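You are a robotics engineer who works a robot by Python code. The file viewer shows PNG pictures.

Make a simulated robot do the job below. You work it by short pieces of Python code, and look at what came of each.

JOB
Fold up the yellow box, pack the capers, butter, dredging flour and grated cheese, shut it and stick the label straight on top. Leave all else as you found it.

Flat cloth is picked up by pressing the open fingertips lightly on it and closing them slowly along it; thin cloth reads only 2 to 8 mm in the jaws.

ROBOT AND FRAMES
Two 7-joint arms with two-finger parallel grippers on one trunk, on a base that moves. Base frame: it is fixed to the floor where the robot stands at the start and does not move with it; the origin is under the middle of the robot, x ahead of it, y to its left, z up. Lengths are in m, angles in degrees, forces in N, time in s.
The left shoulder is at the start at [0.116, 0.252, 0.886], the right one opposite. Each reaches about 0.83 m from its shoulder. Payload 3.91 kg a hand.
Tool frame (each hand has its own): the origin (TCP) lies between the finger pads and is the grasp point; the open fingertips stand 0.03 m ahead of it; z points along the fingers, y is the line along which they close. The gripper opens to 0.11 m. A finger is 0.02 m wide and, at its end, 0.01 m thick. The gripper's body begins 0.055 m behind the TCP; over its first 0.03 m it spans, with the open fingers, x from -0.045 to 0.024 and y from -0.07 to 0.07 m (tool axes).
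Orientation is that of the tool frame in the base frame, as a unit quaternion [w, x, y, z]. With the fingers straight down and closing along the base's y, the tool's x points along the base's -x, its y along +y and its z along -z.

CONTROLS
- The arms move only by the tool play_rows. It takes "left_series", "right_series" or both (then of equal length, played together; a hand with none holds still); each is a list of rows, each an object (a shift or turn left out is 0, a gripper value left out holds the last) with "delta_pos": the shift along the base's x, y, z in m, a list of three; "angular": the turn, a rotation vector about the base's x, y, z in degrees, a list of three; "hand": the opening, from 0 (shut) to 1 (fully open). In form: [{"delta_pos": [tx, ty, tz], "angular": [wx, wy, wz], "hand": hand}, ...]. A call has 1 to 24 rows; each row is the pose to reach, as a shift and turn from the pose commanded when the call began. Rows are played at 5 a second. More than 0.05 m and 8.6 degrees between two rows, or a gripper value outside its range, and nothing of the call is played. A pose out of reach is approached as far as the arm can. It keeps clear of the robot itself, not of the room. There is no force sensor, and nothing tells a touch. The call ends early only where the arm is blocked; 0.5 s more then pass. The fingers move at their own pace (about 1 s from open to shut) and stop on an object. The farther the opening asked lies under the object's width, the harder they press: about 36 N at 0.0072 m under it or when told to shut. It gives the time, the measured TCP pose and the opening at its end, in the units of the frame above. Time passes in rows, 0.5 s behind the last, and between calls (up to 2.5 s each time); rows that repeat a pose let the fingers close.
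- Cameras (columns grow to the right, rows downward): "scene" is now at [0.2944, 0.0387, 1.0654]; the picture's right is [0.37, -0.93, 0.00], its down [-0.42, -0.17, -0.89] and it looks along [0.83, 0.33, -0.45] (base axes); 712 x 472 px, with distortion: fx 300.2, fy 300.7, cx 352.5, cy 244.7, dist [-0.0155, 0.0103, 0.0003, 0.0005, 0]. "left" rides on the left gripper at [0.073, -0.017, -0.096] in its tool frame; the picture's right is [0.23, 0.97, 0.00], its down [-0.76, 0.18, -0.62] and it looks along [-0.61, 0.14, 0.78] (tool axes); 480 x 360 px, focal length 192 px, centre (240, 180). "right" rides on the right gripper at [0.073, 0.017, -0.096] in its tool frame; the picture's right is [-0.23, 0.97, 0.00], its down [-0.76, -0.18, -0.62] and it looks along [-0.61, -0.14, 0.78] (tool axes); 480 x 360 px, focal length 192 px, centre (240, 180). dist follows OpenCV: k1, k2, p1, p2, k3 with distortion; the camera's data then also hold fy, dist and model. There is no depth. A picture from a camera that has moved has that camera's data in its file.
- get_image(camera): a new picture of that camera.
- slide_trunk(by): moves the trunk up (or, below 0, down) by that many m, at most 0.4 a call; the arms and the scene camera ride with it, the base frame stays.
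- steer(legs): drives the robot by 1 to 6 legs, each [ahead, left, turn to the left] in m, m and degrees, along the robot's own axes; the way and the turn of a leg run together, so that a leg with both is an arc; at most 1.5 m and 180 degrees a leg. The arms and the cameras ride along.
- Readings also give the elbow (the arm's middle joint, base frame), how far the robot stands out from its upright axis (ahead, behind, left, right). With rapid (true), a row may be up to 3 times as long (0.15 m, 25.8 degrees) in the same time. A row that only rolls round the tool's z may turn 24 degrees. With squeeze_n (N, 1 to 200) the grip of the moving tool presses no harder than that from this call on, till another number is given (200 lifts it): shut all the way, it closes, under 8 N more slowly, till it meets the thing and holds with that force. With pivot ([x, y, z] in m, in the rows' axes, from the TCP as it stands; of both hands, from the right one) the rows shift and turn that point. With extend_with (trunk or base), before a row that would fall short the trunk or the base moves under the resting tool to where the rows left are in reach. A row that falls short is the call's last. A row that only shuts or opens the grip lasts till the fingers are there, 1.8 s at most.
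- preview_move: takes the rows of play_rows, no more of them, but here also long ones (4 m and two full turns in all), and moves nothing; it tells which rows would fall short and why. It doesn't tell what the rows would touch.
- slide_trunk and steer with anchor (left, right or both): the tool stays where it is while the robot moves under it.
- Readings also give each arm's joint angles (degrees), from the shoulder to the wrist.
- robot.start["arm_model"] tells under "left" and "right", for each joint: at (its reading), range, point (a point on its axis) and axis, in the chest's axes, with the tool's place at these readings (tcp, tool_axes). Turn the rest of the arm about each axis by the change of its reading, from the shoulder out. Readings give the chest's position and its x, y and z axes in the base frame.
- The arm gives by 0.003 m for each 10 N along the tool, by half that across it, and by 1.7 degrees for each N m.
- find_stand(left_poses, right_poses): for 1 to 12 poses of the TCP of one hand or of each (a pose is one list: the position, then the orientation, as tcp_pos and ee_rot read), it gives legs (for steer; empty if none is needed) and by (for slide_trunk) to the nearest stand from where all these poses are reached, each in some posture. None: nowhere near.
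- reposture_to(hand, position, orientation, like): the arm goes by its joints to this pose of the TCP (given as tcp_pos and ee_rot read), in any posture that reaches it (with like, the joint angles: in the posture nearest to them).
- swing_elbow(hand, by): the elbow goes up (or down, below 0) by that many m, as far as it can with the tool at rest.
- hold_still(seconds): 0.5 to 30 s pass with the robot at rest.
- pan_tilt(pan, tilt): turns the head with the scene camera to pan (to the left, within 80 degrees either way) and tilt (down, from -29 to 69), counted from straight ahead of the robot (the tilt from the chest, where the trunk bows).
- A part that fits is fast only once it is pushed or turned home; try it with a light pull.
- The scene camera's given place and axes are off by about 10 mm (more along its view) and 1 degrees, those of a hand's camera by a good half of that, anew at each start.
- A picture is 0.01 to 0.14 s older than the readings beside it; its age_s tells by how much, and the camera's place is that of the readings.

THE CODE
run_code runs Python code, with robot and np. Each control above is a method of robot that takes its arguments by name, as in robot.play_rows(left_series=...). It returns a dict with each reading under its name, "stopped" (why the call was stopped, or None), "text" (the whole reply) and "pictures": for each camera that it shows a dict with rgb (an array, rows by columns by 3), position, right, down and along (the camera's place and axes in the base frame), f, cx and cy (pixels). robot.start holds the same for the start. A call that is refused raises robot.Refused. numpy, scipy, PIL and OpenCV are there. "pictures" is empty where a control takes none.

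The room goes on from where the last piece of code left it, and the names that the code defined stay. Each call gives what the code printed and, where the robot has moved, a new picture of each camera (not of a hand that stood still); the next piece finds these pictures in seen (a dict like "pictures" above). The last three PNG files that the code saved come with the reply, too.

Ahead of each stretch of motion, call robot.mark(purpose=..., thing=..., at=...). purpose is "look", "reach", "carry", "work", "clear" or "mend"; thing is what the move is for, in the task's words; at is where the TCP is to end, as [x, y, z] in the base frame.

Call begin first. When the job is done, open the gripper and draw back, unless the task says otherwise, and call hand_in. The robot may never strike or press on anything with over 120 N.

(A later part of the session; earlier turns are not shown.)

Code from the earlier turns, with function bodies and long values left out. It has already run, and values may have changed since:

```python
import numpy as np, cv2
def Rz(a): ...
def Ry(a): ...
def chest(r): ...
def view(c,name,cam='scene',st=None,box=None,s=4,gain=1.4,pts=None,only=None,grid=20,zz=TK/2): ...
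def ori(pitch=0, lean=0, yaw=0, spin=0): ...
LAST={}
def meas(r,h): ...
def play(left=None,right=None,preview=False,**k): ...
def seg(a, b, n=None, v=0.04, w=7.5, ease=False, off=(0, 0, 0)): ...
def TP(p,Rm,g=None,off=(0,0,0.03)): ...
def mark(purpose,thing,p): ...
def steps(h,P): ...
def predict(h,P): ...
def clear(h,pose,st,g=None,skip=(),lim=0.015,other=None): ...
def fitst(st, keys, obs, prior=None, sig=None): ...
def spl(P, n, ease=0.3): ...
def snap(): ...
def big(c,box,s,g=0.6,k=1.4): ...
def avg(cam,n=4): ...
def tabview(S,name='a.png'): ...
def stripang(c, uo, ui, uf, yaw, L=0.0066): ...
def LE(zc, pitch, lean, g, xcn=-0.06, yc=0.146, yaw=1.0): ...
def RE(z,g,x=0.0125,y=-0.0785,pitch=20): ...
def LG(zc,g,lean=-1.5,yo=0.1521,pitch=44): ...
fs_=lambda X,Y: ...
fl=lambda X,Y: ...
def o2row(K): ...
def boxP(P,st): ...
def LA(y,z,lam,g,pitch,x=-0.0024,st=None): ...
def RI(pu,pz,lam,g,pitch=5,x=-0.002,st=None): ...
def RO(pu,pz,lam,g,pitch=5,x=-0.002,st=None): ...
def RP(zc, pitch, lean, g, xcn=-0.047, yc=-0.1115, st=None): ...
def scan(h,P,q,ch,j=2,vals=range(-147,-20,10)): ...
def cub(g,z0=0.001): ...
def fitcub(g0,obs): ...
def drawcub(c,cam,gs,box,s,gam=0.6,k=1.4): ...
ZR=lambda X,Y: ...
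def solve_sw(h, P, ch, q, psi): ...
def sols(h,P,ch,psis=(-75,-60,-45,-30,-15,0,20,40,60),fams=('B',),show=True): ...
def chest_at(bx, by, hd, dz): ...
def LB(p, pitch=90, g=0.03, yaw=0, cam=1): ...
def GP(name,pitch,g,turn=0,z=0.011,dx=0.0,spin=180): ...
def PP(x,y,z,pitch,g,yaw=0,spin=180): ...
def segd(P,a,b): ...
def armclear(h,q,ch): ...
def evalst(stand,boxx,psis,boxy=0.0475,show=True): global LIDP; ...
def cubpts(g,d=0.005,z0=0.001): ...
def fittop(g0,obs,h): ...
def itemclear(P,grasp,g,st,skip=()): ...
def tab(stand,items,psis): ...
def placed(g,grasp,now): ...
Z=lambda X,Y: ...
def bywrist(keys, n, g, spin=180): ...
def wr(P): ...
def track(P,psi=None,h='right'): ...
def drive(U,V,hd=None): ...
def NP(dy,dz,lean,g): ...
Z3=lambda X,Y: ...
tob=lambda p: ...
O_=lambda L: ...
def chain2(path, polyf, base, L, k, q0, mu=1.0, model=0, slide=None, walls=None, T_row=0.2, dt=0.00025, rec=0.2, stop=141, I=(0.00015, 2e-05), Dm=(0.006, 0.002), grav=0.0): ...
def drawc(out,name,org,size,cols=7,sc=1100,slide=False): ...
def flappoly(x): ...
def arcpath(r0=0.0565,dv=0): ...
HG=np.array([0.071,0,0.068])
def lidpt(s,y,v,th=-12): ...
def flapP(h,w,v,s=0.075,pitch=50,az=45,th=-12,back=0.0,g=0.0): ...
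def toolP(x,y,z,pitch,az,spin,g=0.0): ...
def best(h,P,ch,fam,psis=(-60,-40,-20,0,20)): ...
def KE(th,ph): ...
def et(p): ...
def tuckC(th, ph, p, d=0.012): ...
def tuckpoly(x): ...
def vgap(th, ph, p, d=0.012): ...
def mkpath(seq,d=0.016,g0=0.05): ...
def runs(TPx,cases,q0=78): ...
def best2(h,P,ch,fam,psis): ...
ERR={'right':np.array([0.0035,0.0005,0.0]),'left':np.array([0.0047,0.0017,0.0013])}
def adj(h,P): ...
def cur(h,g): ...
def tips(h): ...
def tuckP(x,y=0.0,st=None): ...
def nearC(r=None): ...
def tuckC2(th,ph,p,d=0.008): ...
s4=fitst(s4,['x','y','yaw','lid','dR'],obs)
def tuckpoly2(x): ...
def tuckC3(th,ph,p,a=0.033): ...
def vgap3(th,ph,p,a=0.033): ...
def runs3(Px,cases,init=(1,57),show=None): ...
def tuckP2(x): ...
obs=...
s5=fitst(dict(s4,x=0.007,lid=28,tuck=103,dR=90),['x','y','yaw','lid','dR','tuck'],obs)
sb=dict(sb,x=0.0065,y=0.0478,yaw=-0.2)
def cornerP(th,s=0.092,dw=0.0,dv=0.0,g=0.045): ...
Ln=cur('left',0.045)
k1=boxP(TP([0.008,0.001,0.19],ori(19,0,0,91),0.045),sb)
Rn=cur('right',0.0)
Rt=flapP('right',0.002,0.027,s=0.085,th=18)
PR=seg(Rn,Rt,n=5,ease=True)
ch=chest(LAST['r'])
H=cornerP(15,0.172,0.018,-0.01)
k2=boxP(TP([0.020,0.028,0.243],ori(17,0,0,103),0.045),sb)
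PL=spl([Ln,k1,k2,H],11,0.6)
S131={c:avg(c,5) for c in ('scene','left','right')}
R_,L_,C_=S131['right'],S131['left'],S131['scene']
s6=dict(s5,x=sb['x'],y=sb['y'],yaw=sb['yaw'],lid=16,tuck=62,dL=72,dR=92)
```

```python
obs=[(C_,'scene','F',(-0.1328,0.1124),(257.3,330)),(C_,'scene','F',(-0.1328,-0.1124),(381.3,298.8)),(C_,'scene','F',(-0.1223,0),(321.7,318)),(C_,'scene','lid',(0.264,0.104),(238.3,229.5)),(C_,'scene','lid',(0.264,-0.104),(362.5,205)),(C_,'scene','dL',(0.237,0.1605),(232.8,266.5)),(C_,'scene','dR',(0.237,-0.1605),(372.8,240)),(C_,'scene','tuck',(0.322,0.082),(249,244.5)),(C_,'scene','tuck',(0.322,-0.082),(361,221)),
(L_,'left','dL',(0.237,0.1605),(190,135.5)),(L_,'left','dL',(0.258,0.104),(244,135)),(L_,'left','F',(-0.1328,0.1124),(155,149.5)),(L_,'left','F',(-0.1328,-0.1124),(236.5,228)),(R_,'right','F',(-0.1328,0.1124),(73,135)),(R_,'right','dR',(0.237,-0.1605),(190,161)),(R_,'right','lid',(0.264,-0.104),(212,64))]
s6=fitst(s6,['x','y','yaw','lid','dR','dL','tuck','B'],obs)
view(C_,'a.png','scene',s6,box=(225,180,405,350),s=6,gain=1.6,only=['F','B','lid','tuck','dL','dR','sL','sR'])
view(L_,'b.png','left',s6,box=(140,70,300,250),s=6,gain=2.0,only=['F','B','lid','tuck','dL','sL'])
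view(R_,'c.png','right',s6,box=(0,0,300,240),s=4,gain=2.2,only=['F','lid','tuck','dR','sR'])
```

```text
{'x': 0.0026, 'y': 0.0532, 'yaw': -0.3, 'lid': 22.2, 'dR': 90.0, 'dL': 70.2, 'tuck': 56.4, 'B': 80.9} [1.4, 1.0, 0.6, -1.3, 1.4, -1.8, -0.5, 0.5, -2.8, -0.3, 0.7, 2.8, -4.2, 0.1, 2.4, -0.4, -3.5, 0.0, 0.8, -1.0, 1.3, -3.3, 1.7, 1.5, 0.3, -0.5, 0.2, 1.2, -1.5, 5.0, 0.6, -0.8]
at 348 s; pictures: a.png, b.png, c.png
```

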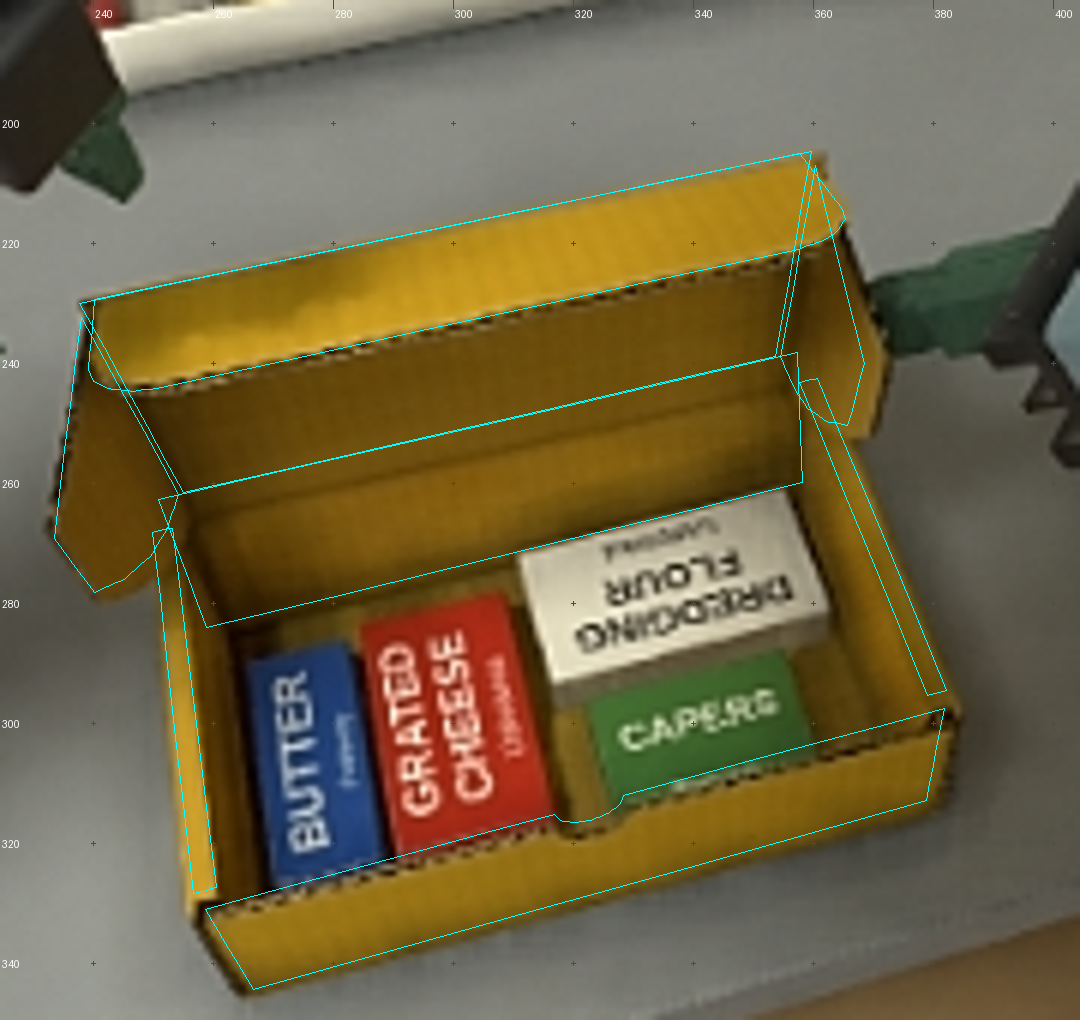

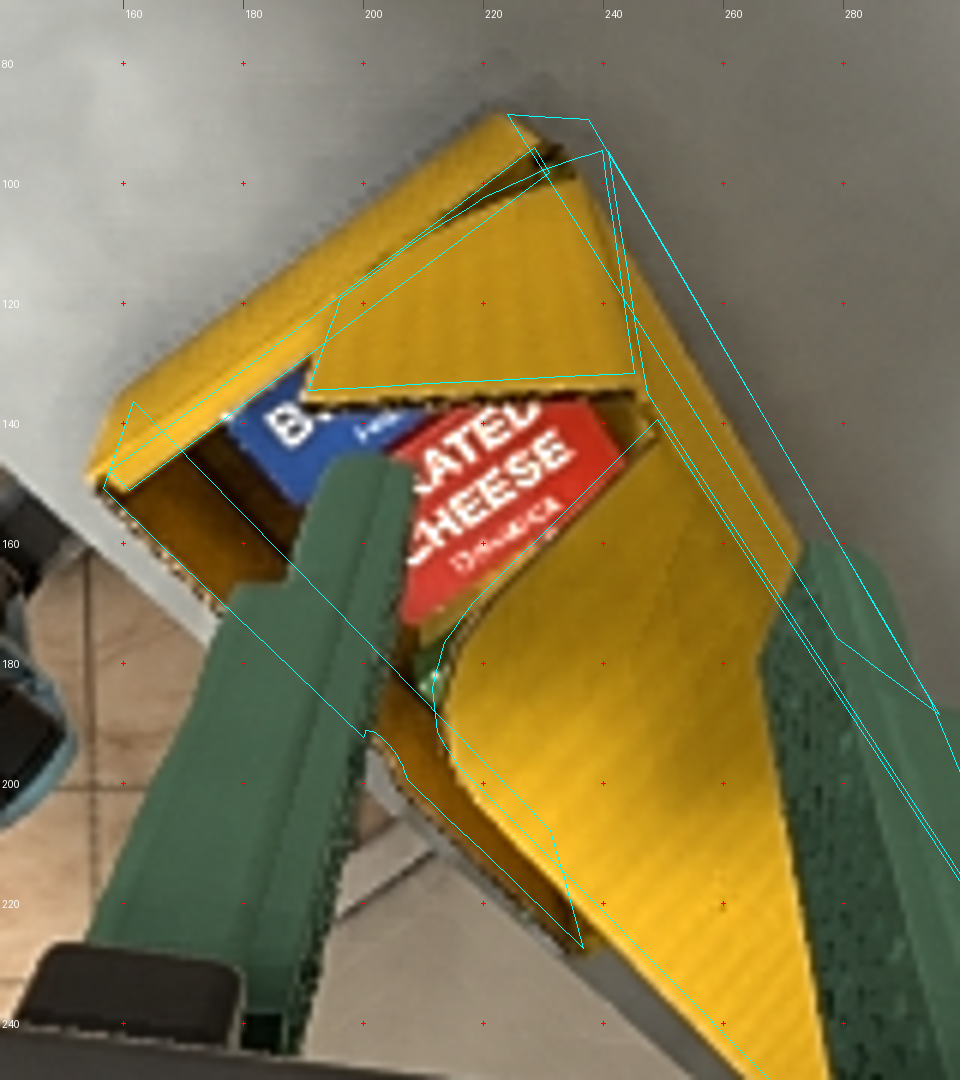

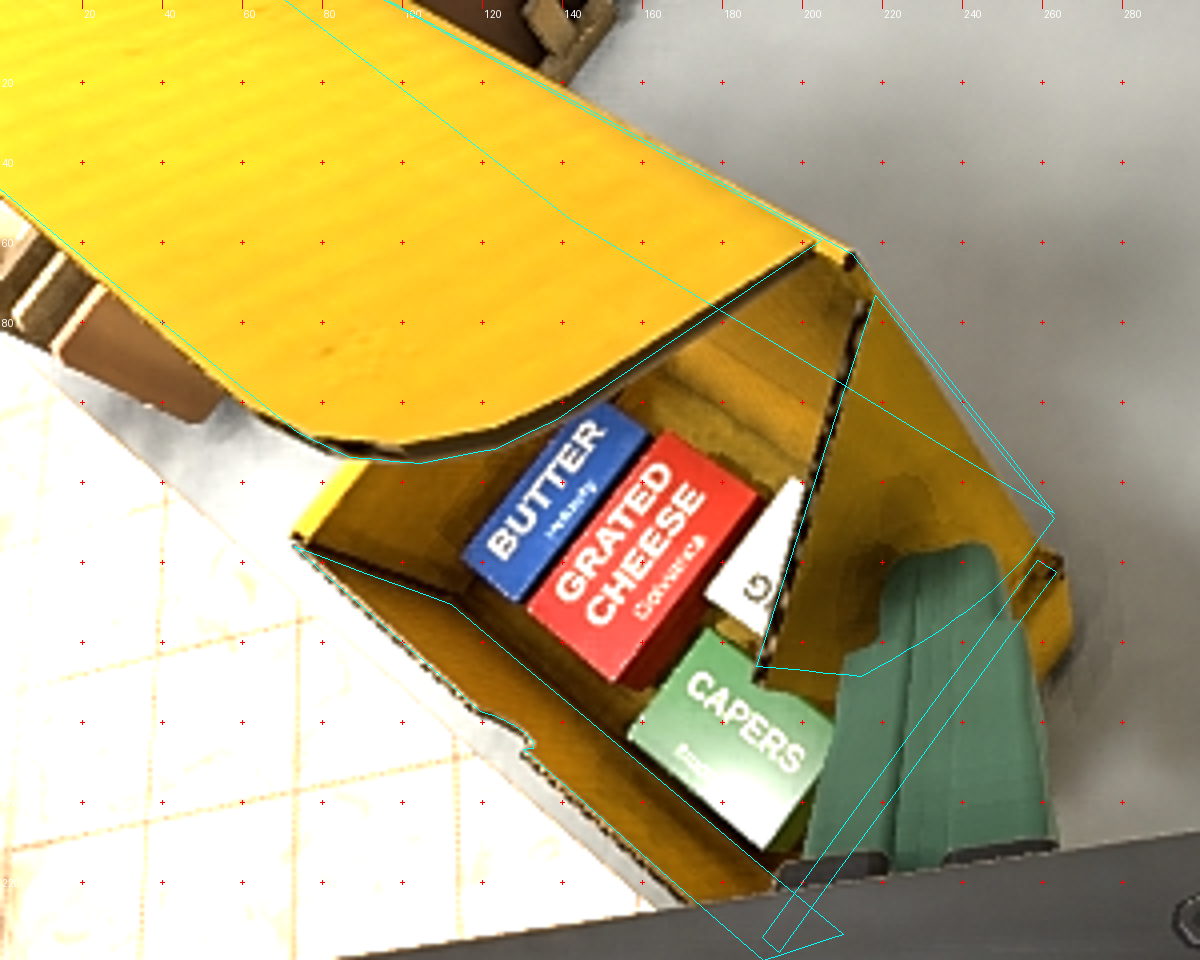

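```python
obs2=obs+[(L_,'left','B',(0.1335,0.1124),(232.5,95)),(L_,'left','oL',(0.068,0.115,0),(222.5,88)),(R_,'right','B',(0.1335,-0.1124),(262,138.5)),(C_,'scene','base',(-0.0675,0.115,0),(264.5,344.8)),(C_,'scene','base',(-0.0675,-0.115,0),(380.5,314.5))]
s6=fitst(dict(s6,B=87,lid=14),['x','y','yaw','lid','dR','dL','tuck','B','F'],obs2)
view(C_,'a.png','scene',s6,box=(225,180,405,350),s=5,gain=1.6,only=['F','B','lid','tuck','dL','dR','sL','sR'])
view(L_,'b.png','left',s6,box=(140,70,300,250),s=5,gain=2.0,only=['F','B','lid','tuck','dL','sL'])
```

```text
{'x': 0.0001, 'y': 0.0529, 'yaw': -0.4, 'lid': 15.4, 'dR': 88.2, 'dL': 69.0, 'tuck': 61.0, 'B': 84.6, 'F': 91.0} [1.4, 1.0, 0.8, -1.0, 1.5, -1.5, -0.5, -0.5, -2.5, -1.0, -0.6, 1.8, -2.5, -0.9, 2.5, -0.6, -3.1, 0.1, -0.4, 0.5, 2.2, -2.4, 1.8, 1.5, 0.1, -0.3, 0.2, 1.2, -4.3, 7.9, -0.3, -2.8, 1.8, -2.4, -1.5, -0.9, 3.9, -1.7, 1.3, 1.0, -0.2, -0.7]
at 348 s; pictures: a.png, b.png
```

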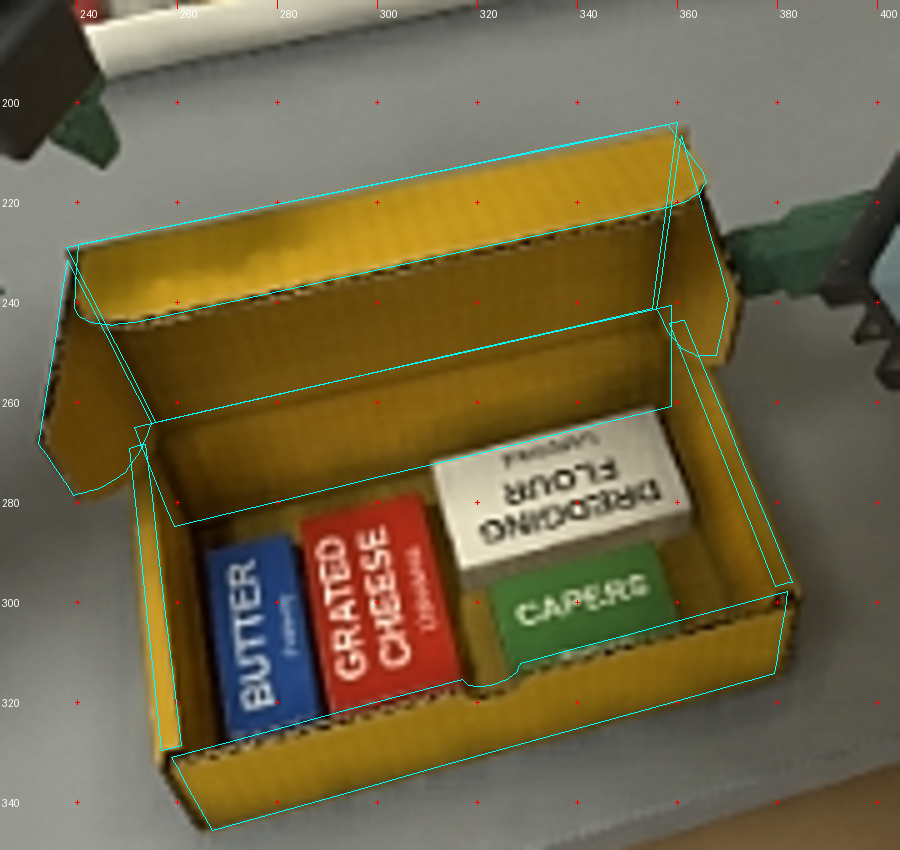

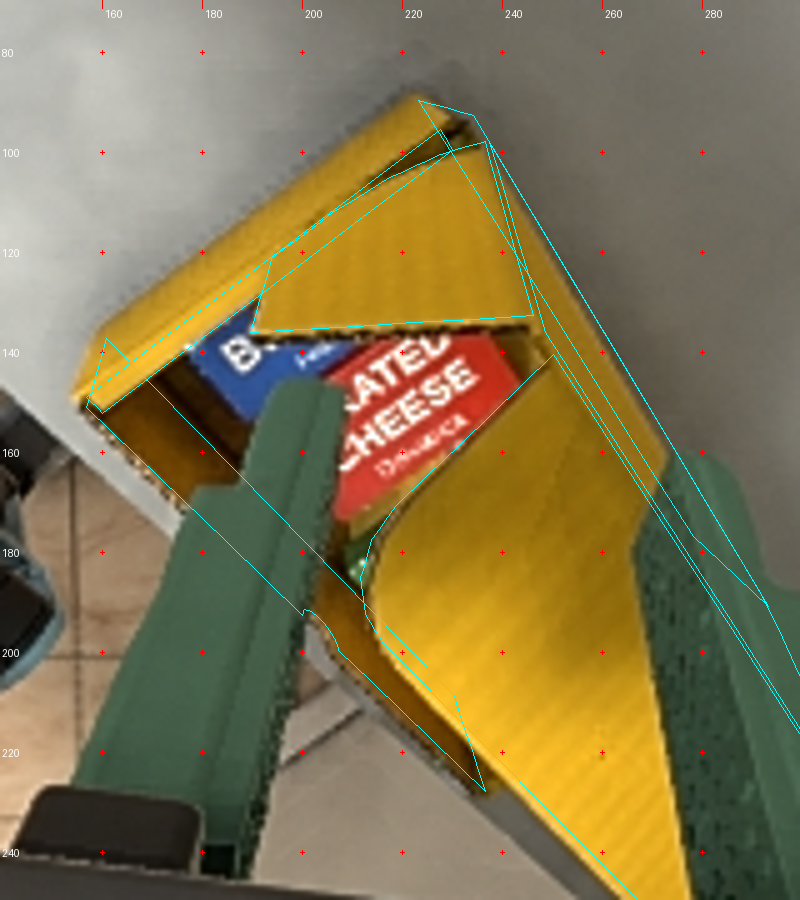

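```python
sb=dict(sb,x=0.001,y=0.052,yaw=-0.4);s6=dict(s6,x=0.001,y=0.052,yaw=-0.4,B=86.5,F=89.5,lid=14.5)
ERR['left']=np.array([0.005,0.001,0.001]);ERR['right']=np.array([0.005,0.0006,-0.0013])
Ln=cur('left',0.045)
PL=spl([Ln,cornerP(12,0.135,0.021,-0.010),cornerP(11.5,0.103,0.019,-0.009),cornerP(12,0.093,0.011,-0.005),cornerP(13.5,0.092,0.003,-0.001),cornerP(17,0.092,0,0),cornerP(20,0.092,0,0)],11,0.55)
Rn=cur('right',0.0)
PR=[Rn]*6+[flapP('right',w,0.031,s=0.079,th=th) for th,w in ((11.5,0.006),(12.5,0.004),(14.5,0.002),(17.5,0.0015),(20,0.0015))]
for a,b in zip(PL,PR): print(tob(a[0]+a[1][:,2]*.03),clear('left',a,s6,lim=0.015,other=b),tob(b[0]+b[1][:,2]*.03))
print(steps('left',adj('left',PL)),steps('right',adj('right',PR)));predict('left',PL)
```

```text
[0.0376 0.1116 0.2286]  [ 0.0327 -0.1172  0.1402]
[0.0404 0.1137 0.2209]  [ 0.0327 -0.1172  0.1402]
[0.0436 0.1155 0.2114] tuck:f+tip:15 [ 0.0327 -0.1172  0.1402]
[0.0467 0.1162 0.2005] lid:f+tip:8 tuck:f+tip:8 [ 0.0327 -0.1172  0.1402]
[0.05   0.116  0.1882] lid:f+tip:8 tuck:f+tip:9 dL:f-tip:11 [ 0.0327 -0.1172  0.1402]
[0.0527 0.115  0.1756] lid:f+:7 tuck:f+:8 dL:f-tip:9 [ 0.0327 -0.1172  0.1402]
[0.0526 0.112  0.1643] lid:f+:5 tuck:f+:6 dL:f-tip:5 [ 0.0323 -0.1174  0.1392]
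[0.049  0.1036 0.1577] lid:f+:-0 tuck:f+:1 dL:f-tip:-3 [ 0.0311 -0.1154  0.1384]
[0.0425 0.097  0.1556] lid:f+:-6 tuck:f+:-5 dL:f-tip:-5 [ 0.0286 -0.1134  0.1367]
[0.0369 0.0952 0.1537] lid:f+:-9 tuck:f+:-9 dL:f-tip:-5 [ 0.0251 -0.1129  0.134 ]
[0.0337 0.0952 0.1523] lid:f+:-6 tuck:f+:-8 dL:f-tip:-5 [ 0.0223 -0.1129  0.1316]
(np.float64(0.013), np.float64(3.4)) (np.float64(0.004), np.float64(0.2))
left err 0.0 margin [ 62.  40.  52.  46.  86.  19. 105.] step 4.0 end [106.  18. -95.  98.  67. -81. -55.] elbow end [-0.13  0.44  0.39] y range 0.43 0.45
at 348 s; pictures: none, as the robot has not moved
```

```python
mark('mend','left dust flap of the yellow box',PL[-1][0])
r=play(left=adj('left',PL),right=adj('right',PR))
S132={c:avg(c,5) for c in ('scene','left','right')}
R_,L_,C_=S132['right'],S132['left'],S132['scene']
s7=dict(s6,lid=23.5,dL=94,dR=93)
view(C_,'a.png','scene',s7,box=(215,190,405,350),s=6,gain=1.6,only=['F','lid','tuck','dL','dR','sL','sR'])
view(L_,'b.png','left',s7,box=(120,60,320,250),s=5.5,gain=2.0,only=['F','B','lid','tuck','dL','sL'])
```

```text
t 350.9 stopped None
  left tcp [0.0235 0.1462 0.182 ] tip [0.0337 0.1454 0.1538] err mm [3.5 0.1 2.5] deg [-1.4  0.1 -0.4] gap 0.045 
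     q [94.2, 18.5, -79.6, 98.4, 58.1, -91.0, -60.6] elbow [-0.14  0.44  0.33]
  right tcp [ 0.0071 -0.0777  0.1504] tip [ 0.0235 -0.0615  0.1312] err mm [ 6.   0.1 -1.8] deg [ 0.1 -0.1 -0. ] gap 0.0 
     q [76.2, 62.6, -76.0, 120.7, -128.7, 36.7, 24.0] elbow [-0.28 -0.43  0.31]
at 351 s; pictures: scene, right, left, a.png, b.png
```

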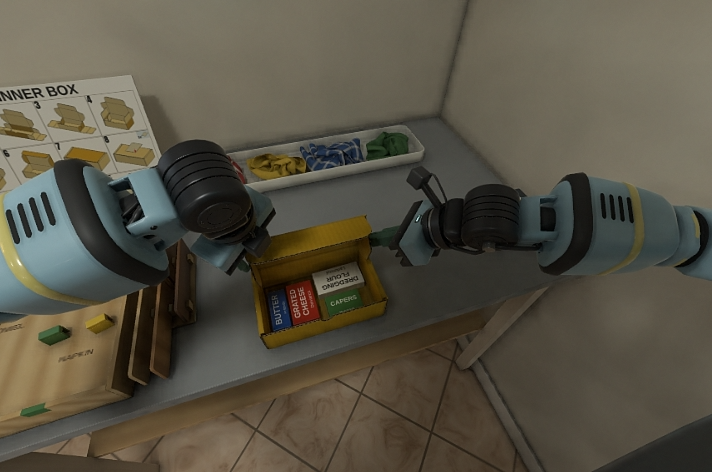

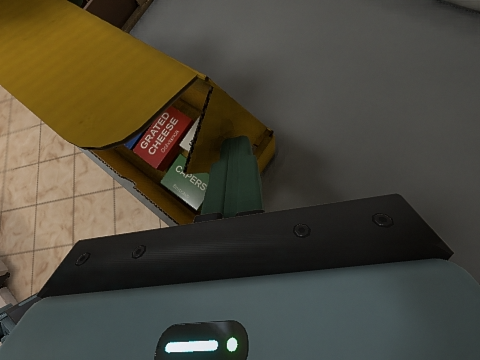

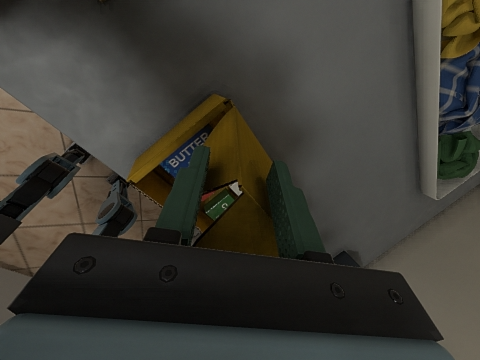

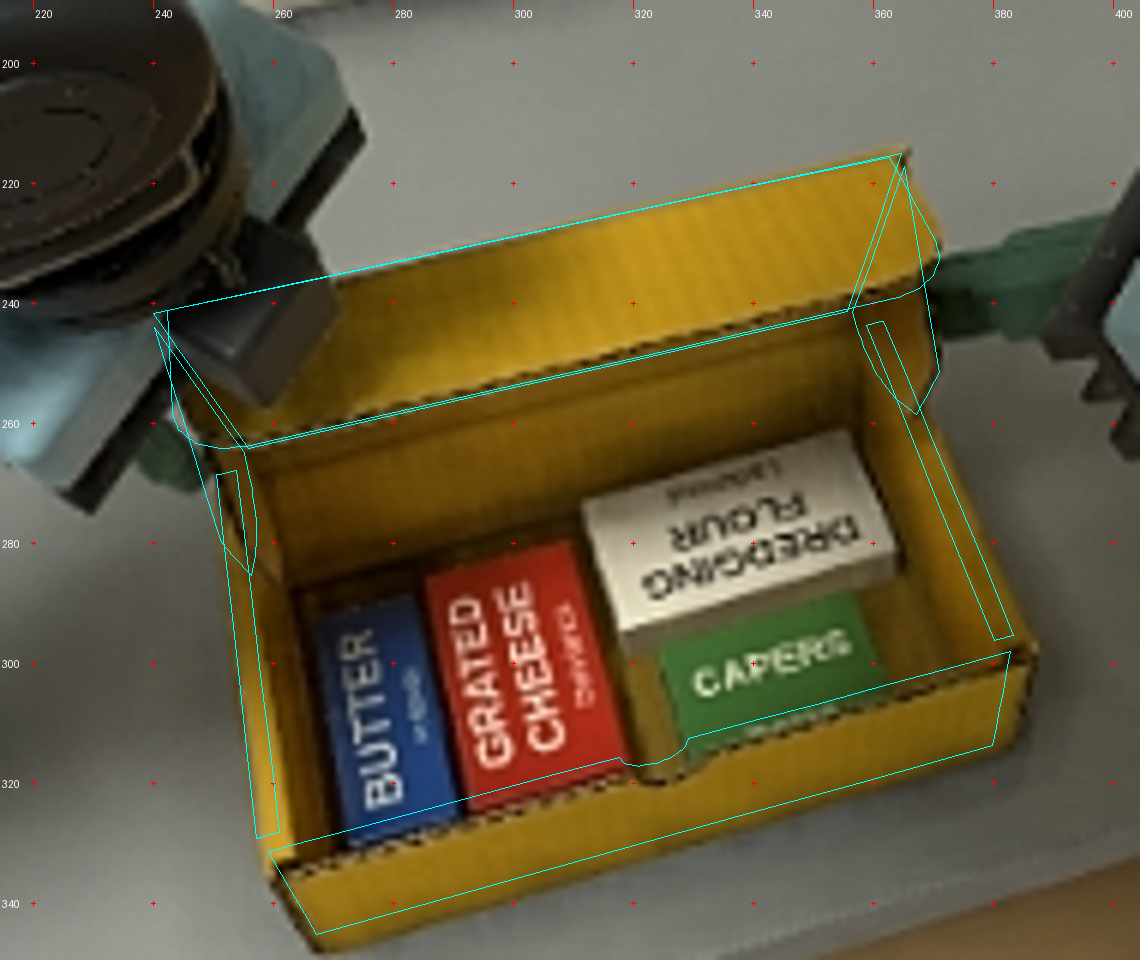

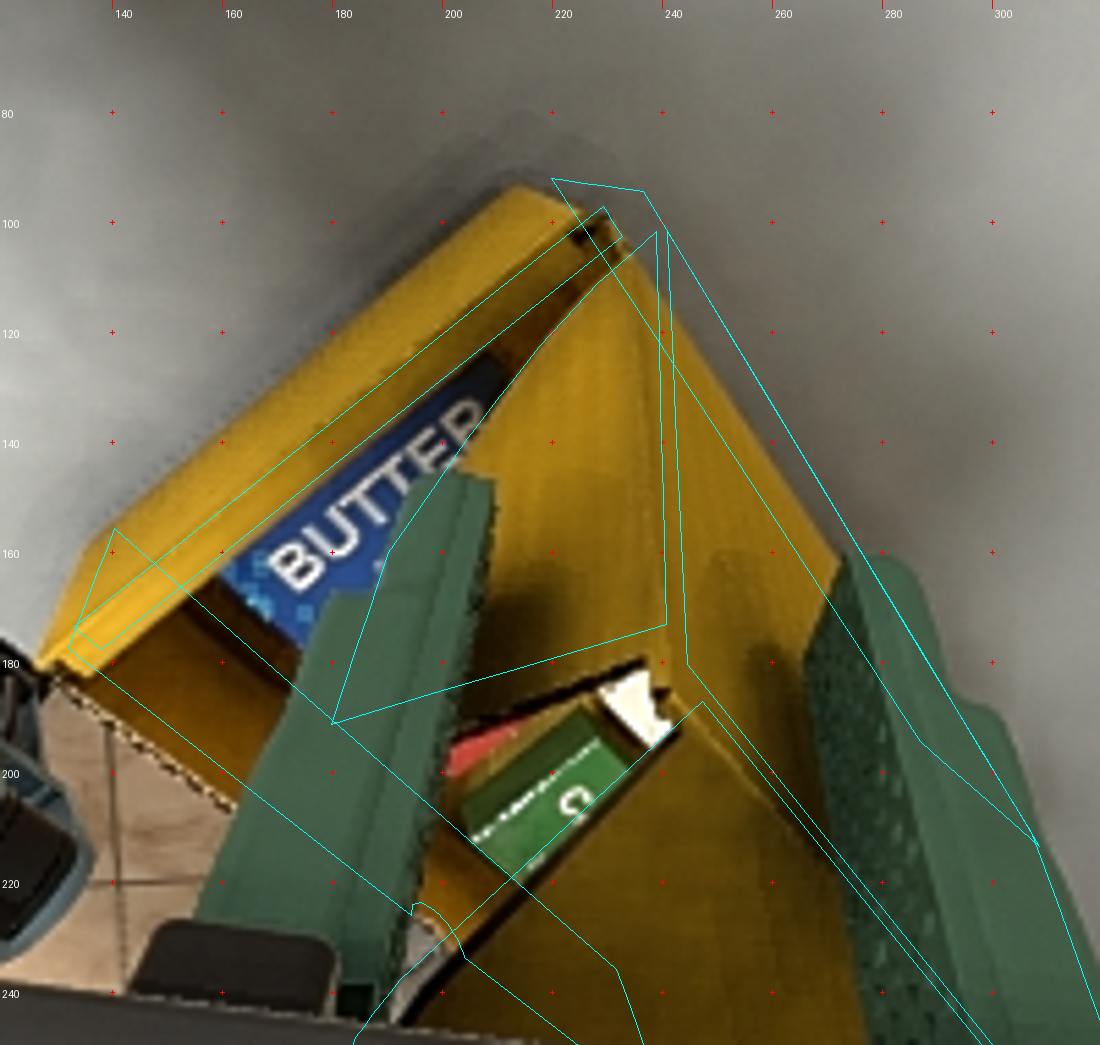

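```python
obs=[(C_,'scene','F',(-0.1328,0.1124),(260,335)),(C_,'scene','F',(-0.1328,-0.1124),(384.3,299)),(C_,'scene','F',(-0.1223,0),(324.3,320)),(C_,'scene','base',(-0.0675,0.115,0),(266.5,347.5)),(C_,'scene','base',(-0.0675,-0.115,0),(383,313.5)),(C_,'scene','lid',(0.264,-0.104),(365.5,214.3)),(C_,'scene','dL',(0.237,0.1605),(255.5,279.5)),(C_,'scene','dR',(0.237,-0.1605),(371,250)),
(L_,'left','F',(-0.1328,0.1124),(128.5,182.5)),(L_,'left','B',(0.1335,0.1124),(228,101)),(L_,'left','oL',(0.068,0.115,0),(213.5,93)),(L_,'left','dL',(0.258,0.104),(236.5,179.5)),(R_,'right','dR',(0.237,-0.1605),(186,171.5)),(R_,'right','lid',(0.264,-0.104),(207,78)),(R_,'right','B',(0.1335,-0.1124),(272,131))]
s7=fitst(dict(s7,dL=98),['x','y','yaw','lid','dR','dL'],obs)
view(C_,'a.png','scene',s7,box=(215,190,405,355),s=5,gain=1.6,only=['F','lid','tuck','dL','dR','sL','sR'])
view(L_,'b.png','left',s7,box=(120,60,320,250),s=4.5,gain=2.0,only=['F','B','lid','tuck','dL','sL'])
view(R_,'c.png','right',s7,box=(60,30,300,240),s=4.5,gain=2.2,only=['F','lid','tuck','dR','sR'])
sb=dict(sb,x=s7['x'],y=s7['y'],yaw=s7['yaw'])
def lidco(p,th):
    q=tob(p)-HG;a=np.radians(th);return np.round([q@[-np.sin(a),0,np.cos(a)],q[1],q@[-np.cos(a),0,-np.sin(a)]],4)
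th=s7['lid']+s7['B']-90
for h,f in (('left',cornerP(th)),('right',flapP('right',0.0015,0.031,s=0.079,th=th))):
    p_,Rm=meas(LAST['r'],h);print(h,th,lidco(p_+Rm[:,2]*.03,th),'nominal',lidco(f[0]+f[1][:,2]*.03,th))
```

```text
{'x': -0.0035, 'y': 0.0502, 'yaw': 1.3, 'lid': 21.5, 'dR': 95.6, 'dL': 99.1} [2.0, 0.0, 0.8, -0.9, 2.2, -1.6, 2.2, 1.3, -0.3, -0.1, -0.7, -1.0, 0.2, 0.4, -0.4, -0.0, 1.1, 1.5, 2.4, -2.1, -1.3, -0.6, 0.7, -0.5, -2.5, 3.1, -1.8, -1.5, 1.0, -1.1]
left 18.018589772212792 [0.0914 0.0944 0.0036] nominal [0.092  0.0952 0.0062]
right 18.018589772212792 [ 0.0745 -0.1123  0.0247] nominal [ 0.0767 -0.1129  0.024 ]
at 351 s; pictures: a.png, b.png, c.png
```

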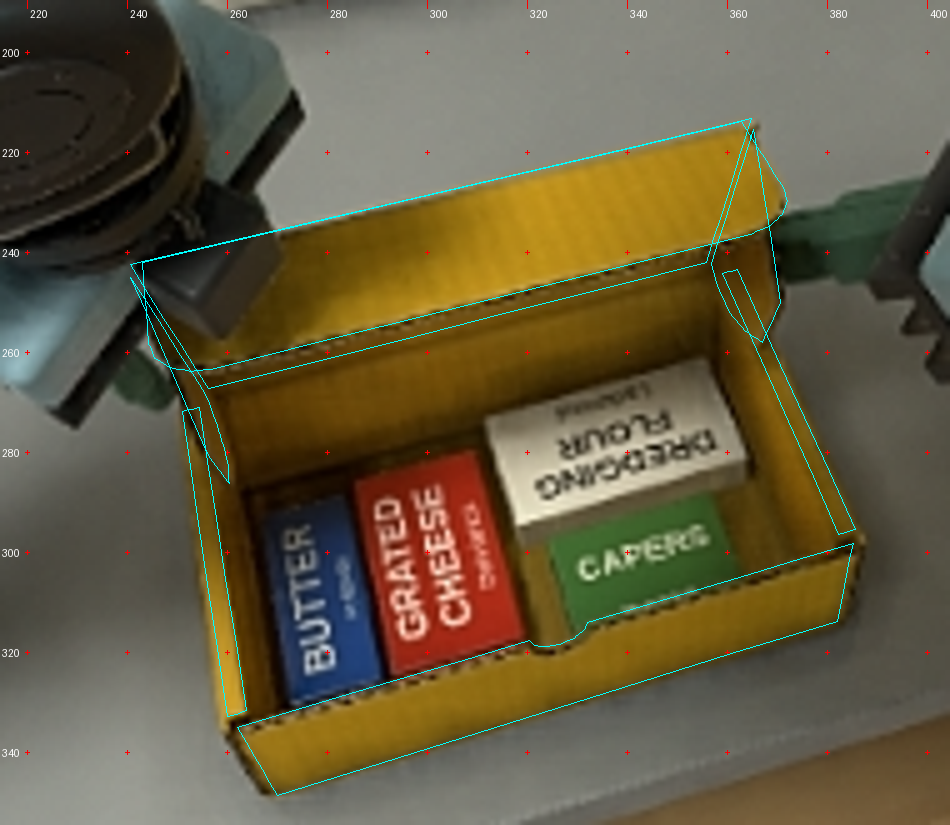

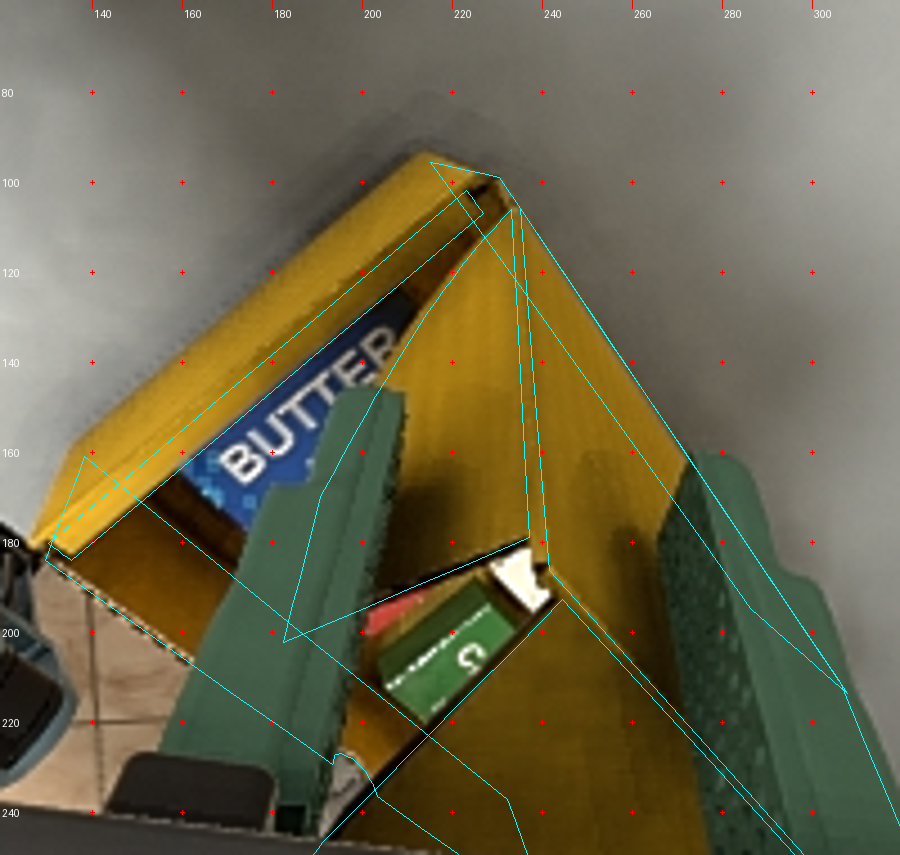

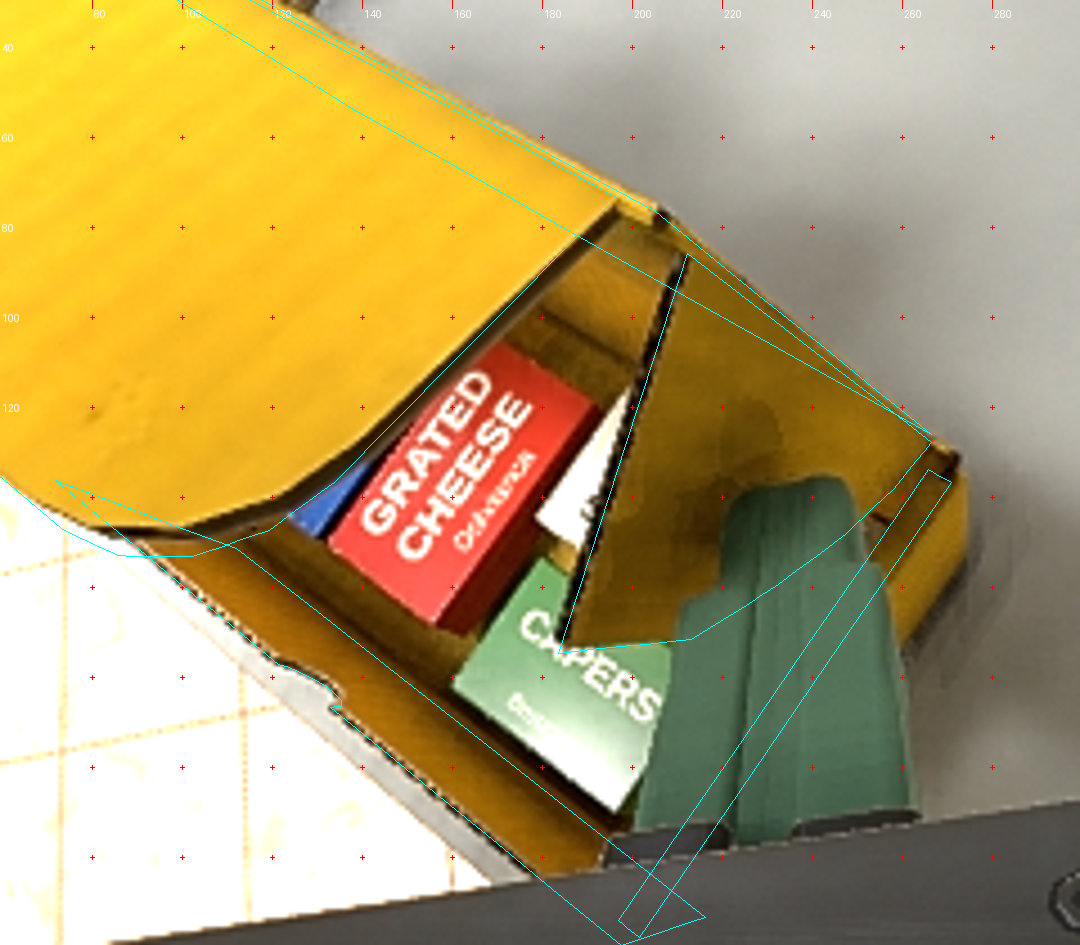

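```python
def swing(h,th0,th1,ds,turn=True,g=None):
    p,Rm,_=cur(h,g);Rb=Rz(sb['yaw']);o=np.array([sb['x'],sb['y'],0]);tip=p+Rm[:,2]*.03
    q=Rb.T@(tip-o)-HG;a=np.radians(th0);q=q-ds*np.array([-np.sin(a),0,np.cos(a)])
    D=Ry(-(th1-th0));tip2=Rb@(D@q+HG)+o;R2=Rb@D@Rb.T@Rm if turn else Rm
    return TP(tip2,R2,g)
ERR['left']=np.array([0.0035,0.0001,0.0025]);ERR['right']=np.array([0.006,0.0001,-0.0018])
TH=[(19.5,0.002),(22.5,0.004),(27,0.006),(32,0.0075),(37,0.0085),(42,0.0095),(46,0.010),(48,0.010)]
PL=[swing('left',18,t,d,True,0.045) for t,d in TH];PR=[swing('right',18,t,d*0.6,False,0.0) for t,d in TH]
for a,b,(t,d) in zip(PL,PR,TH):
    s_=dict(s7,lid=t+3.5);print(t,tob(a[0]+a[1][:,2]*.03),round(np.degrees(np.arccos(-a[1][2,2])),1),clear('left',a,s_,lim=0.012,other=b),'|',tob(b[0]+b[1][:,2]*.03),clear('right',b,s_,lim=0.012))
print(steps('left',adj('left',PL)),steps('right',adj('right',PR)));predict('left',PL);predict('right',PR)
```

```text
19.5 [0.0378 0.0951 0.1511] 21.5 lid:f+:-0 tuck:f+:0 dL:f-:2 | [ 0.0232 -0.1123  0.1288] dR:f-tip:-1
22.5 [0.0343 0.0951 0.1474] 24.5 lid:f+:-0 tuck:f+:0 dL:f-:2 | [ 0.0206 -0.1123  0.1251] dR:f-tip:-1
27 [0.0291 0.0951 0.1425] 29.0 lid:f+:-0 tuck:f+:0 dL:f-:2 | [ 0.0168 -0.1123  0.1199] dR:f-tip:-1
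32 [0.0235 0.0951 0.1373] 34.0 lid:f+:-0 tuck:f+:-0 dL:f-:2 | [ 0.013  -0.1123  0.1142] dR:f-tip:-1
37 [0.0183 0.0951 0.1321] 39.0 lid:f+:-0 tuck:f+:-0 dL:f-:2 | [ 0.0095 -0.1123  0.1085] dR:f-tip:-1
42 [0.0136 0.0951 0.1265] 44.0 lid:f+:-0 tuck:f+:-0 dL:f-:2 | [ 0.0066 -0.1123  0.1025] dR:f-tip:-2
46 [0.01   0.0951 0.122 ] 48.0 lid:f+:-0 tuck:f+:-0 dL:f-:2 | [ 0.0046 -0.1123  0.0977] dR:f-tip:-2
48 [0.0082 0.0951 0.1198] 50.0 lid:f+:-0 tuck:f+:-0 dL:f-:2 | [ 0.0036 -0.1123  0.0954] dR:f-tip:-2
(np.float64(0.01), np.float64(5.0)) (np.float64(0.007), np.float64(0.0))
left err 0.0 margin [ 72.  42.  45.  27. 106.  23. 114.] step 7.0 end [  94.   20. -102.  117.   20.  -92.  -34.] elbow end [-0.15  0.45  0.31] y range 0.44 0.45
right err 0.0 margin [ 96.  84.  73.  22.  30.  77. 149.] step 2.0 end [  58.   61.  -62.  121. -134.   38.   20.] elbow end [-0.31 -0.42  0.27] y range -0.43 -0.42
at 351 s; pictures: none, as the robot has not moved
```

```python
mark('work','lid and dust flaps of the yellow box',PL[-1][0])
r=play(left=adj('left',PL),right=adj('right',PR))
S133={c:avg(c,5) for c in ('scene','left','right')}
R_,L_,C_=S133['right'],S133['left'],S133['scene']
s8=dict(s7,lid=51)
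view(C_,'a.png','scene',s8,box=(215,210,415,360),s=6,gain=1.6,only=['F','lid','tuck','dR','sL','sR'])
view(L_,'b.png','left',s8,box=(120,60,320,250),s=5.5,gain=2.0,only=['B','lid','tuck','dL','sL'])
view(R_,'c.png','right',s8,box=(30,30,310,250),s=4,gain=2.2,only=['F','lid','tuck','dR','sR'])
```

```text
t 352.8 stopped None
  left tcp [-0.0182  0.1467  0.1397] tip [0.0047 0.1463 0.1204] err mm [5.6 1.6 3.1] deg [-0.8  0.1 -0.8] gap 0.045 
     q [87.4, 21.3, -95.4, 117.5, 16.4, -92.8, -40.1] elbow [-0.16  0.46  0.28]
  right tcp [-0.0144 -0.0788  0.1151] tip [ 0.0019 -0.0627  0.0957] err mm [ 5.4 -0.5 -1.4] deg [-0.2  0.1 -0. ] gap 0.0 
     q [70.7, 63.3, -77.5, 121.7, -137.5, 33.5, 28.5] elbow [-0.29 -0.43  0.3 ]
at 353 s; pictures: scene, right, left, a.png, b.png, c.png
```

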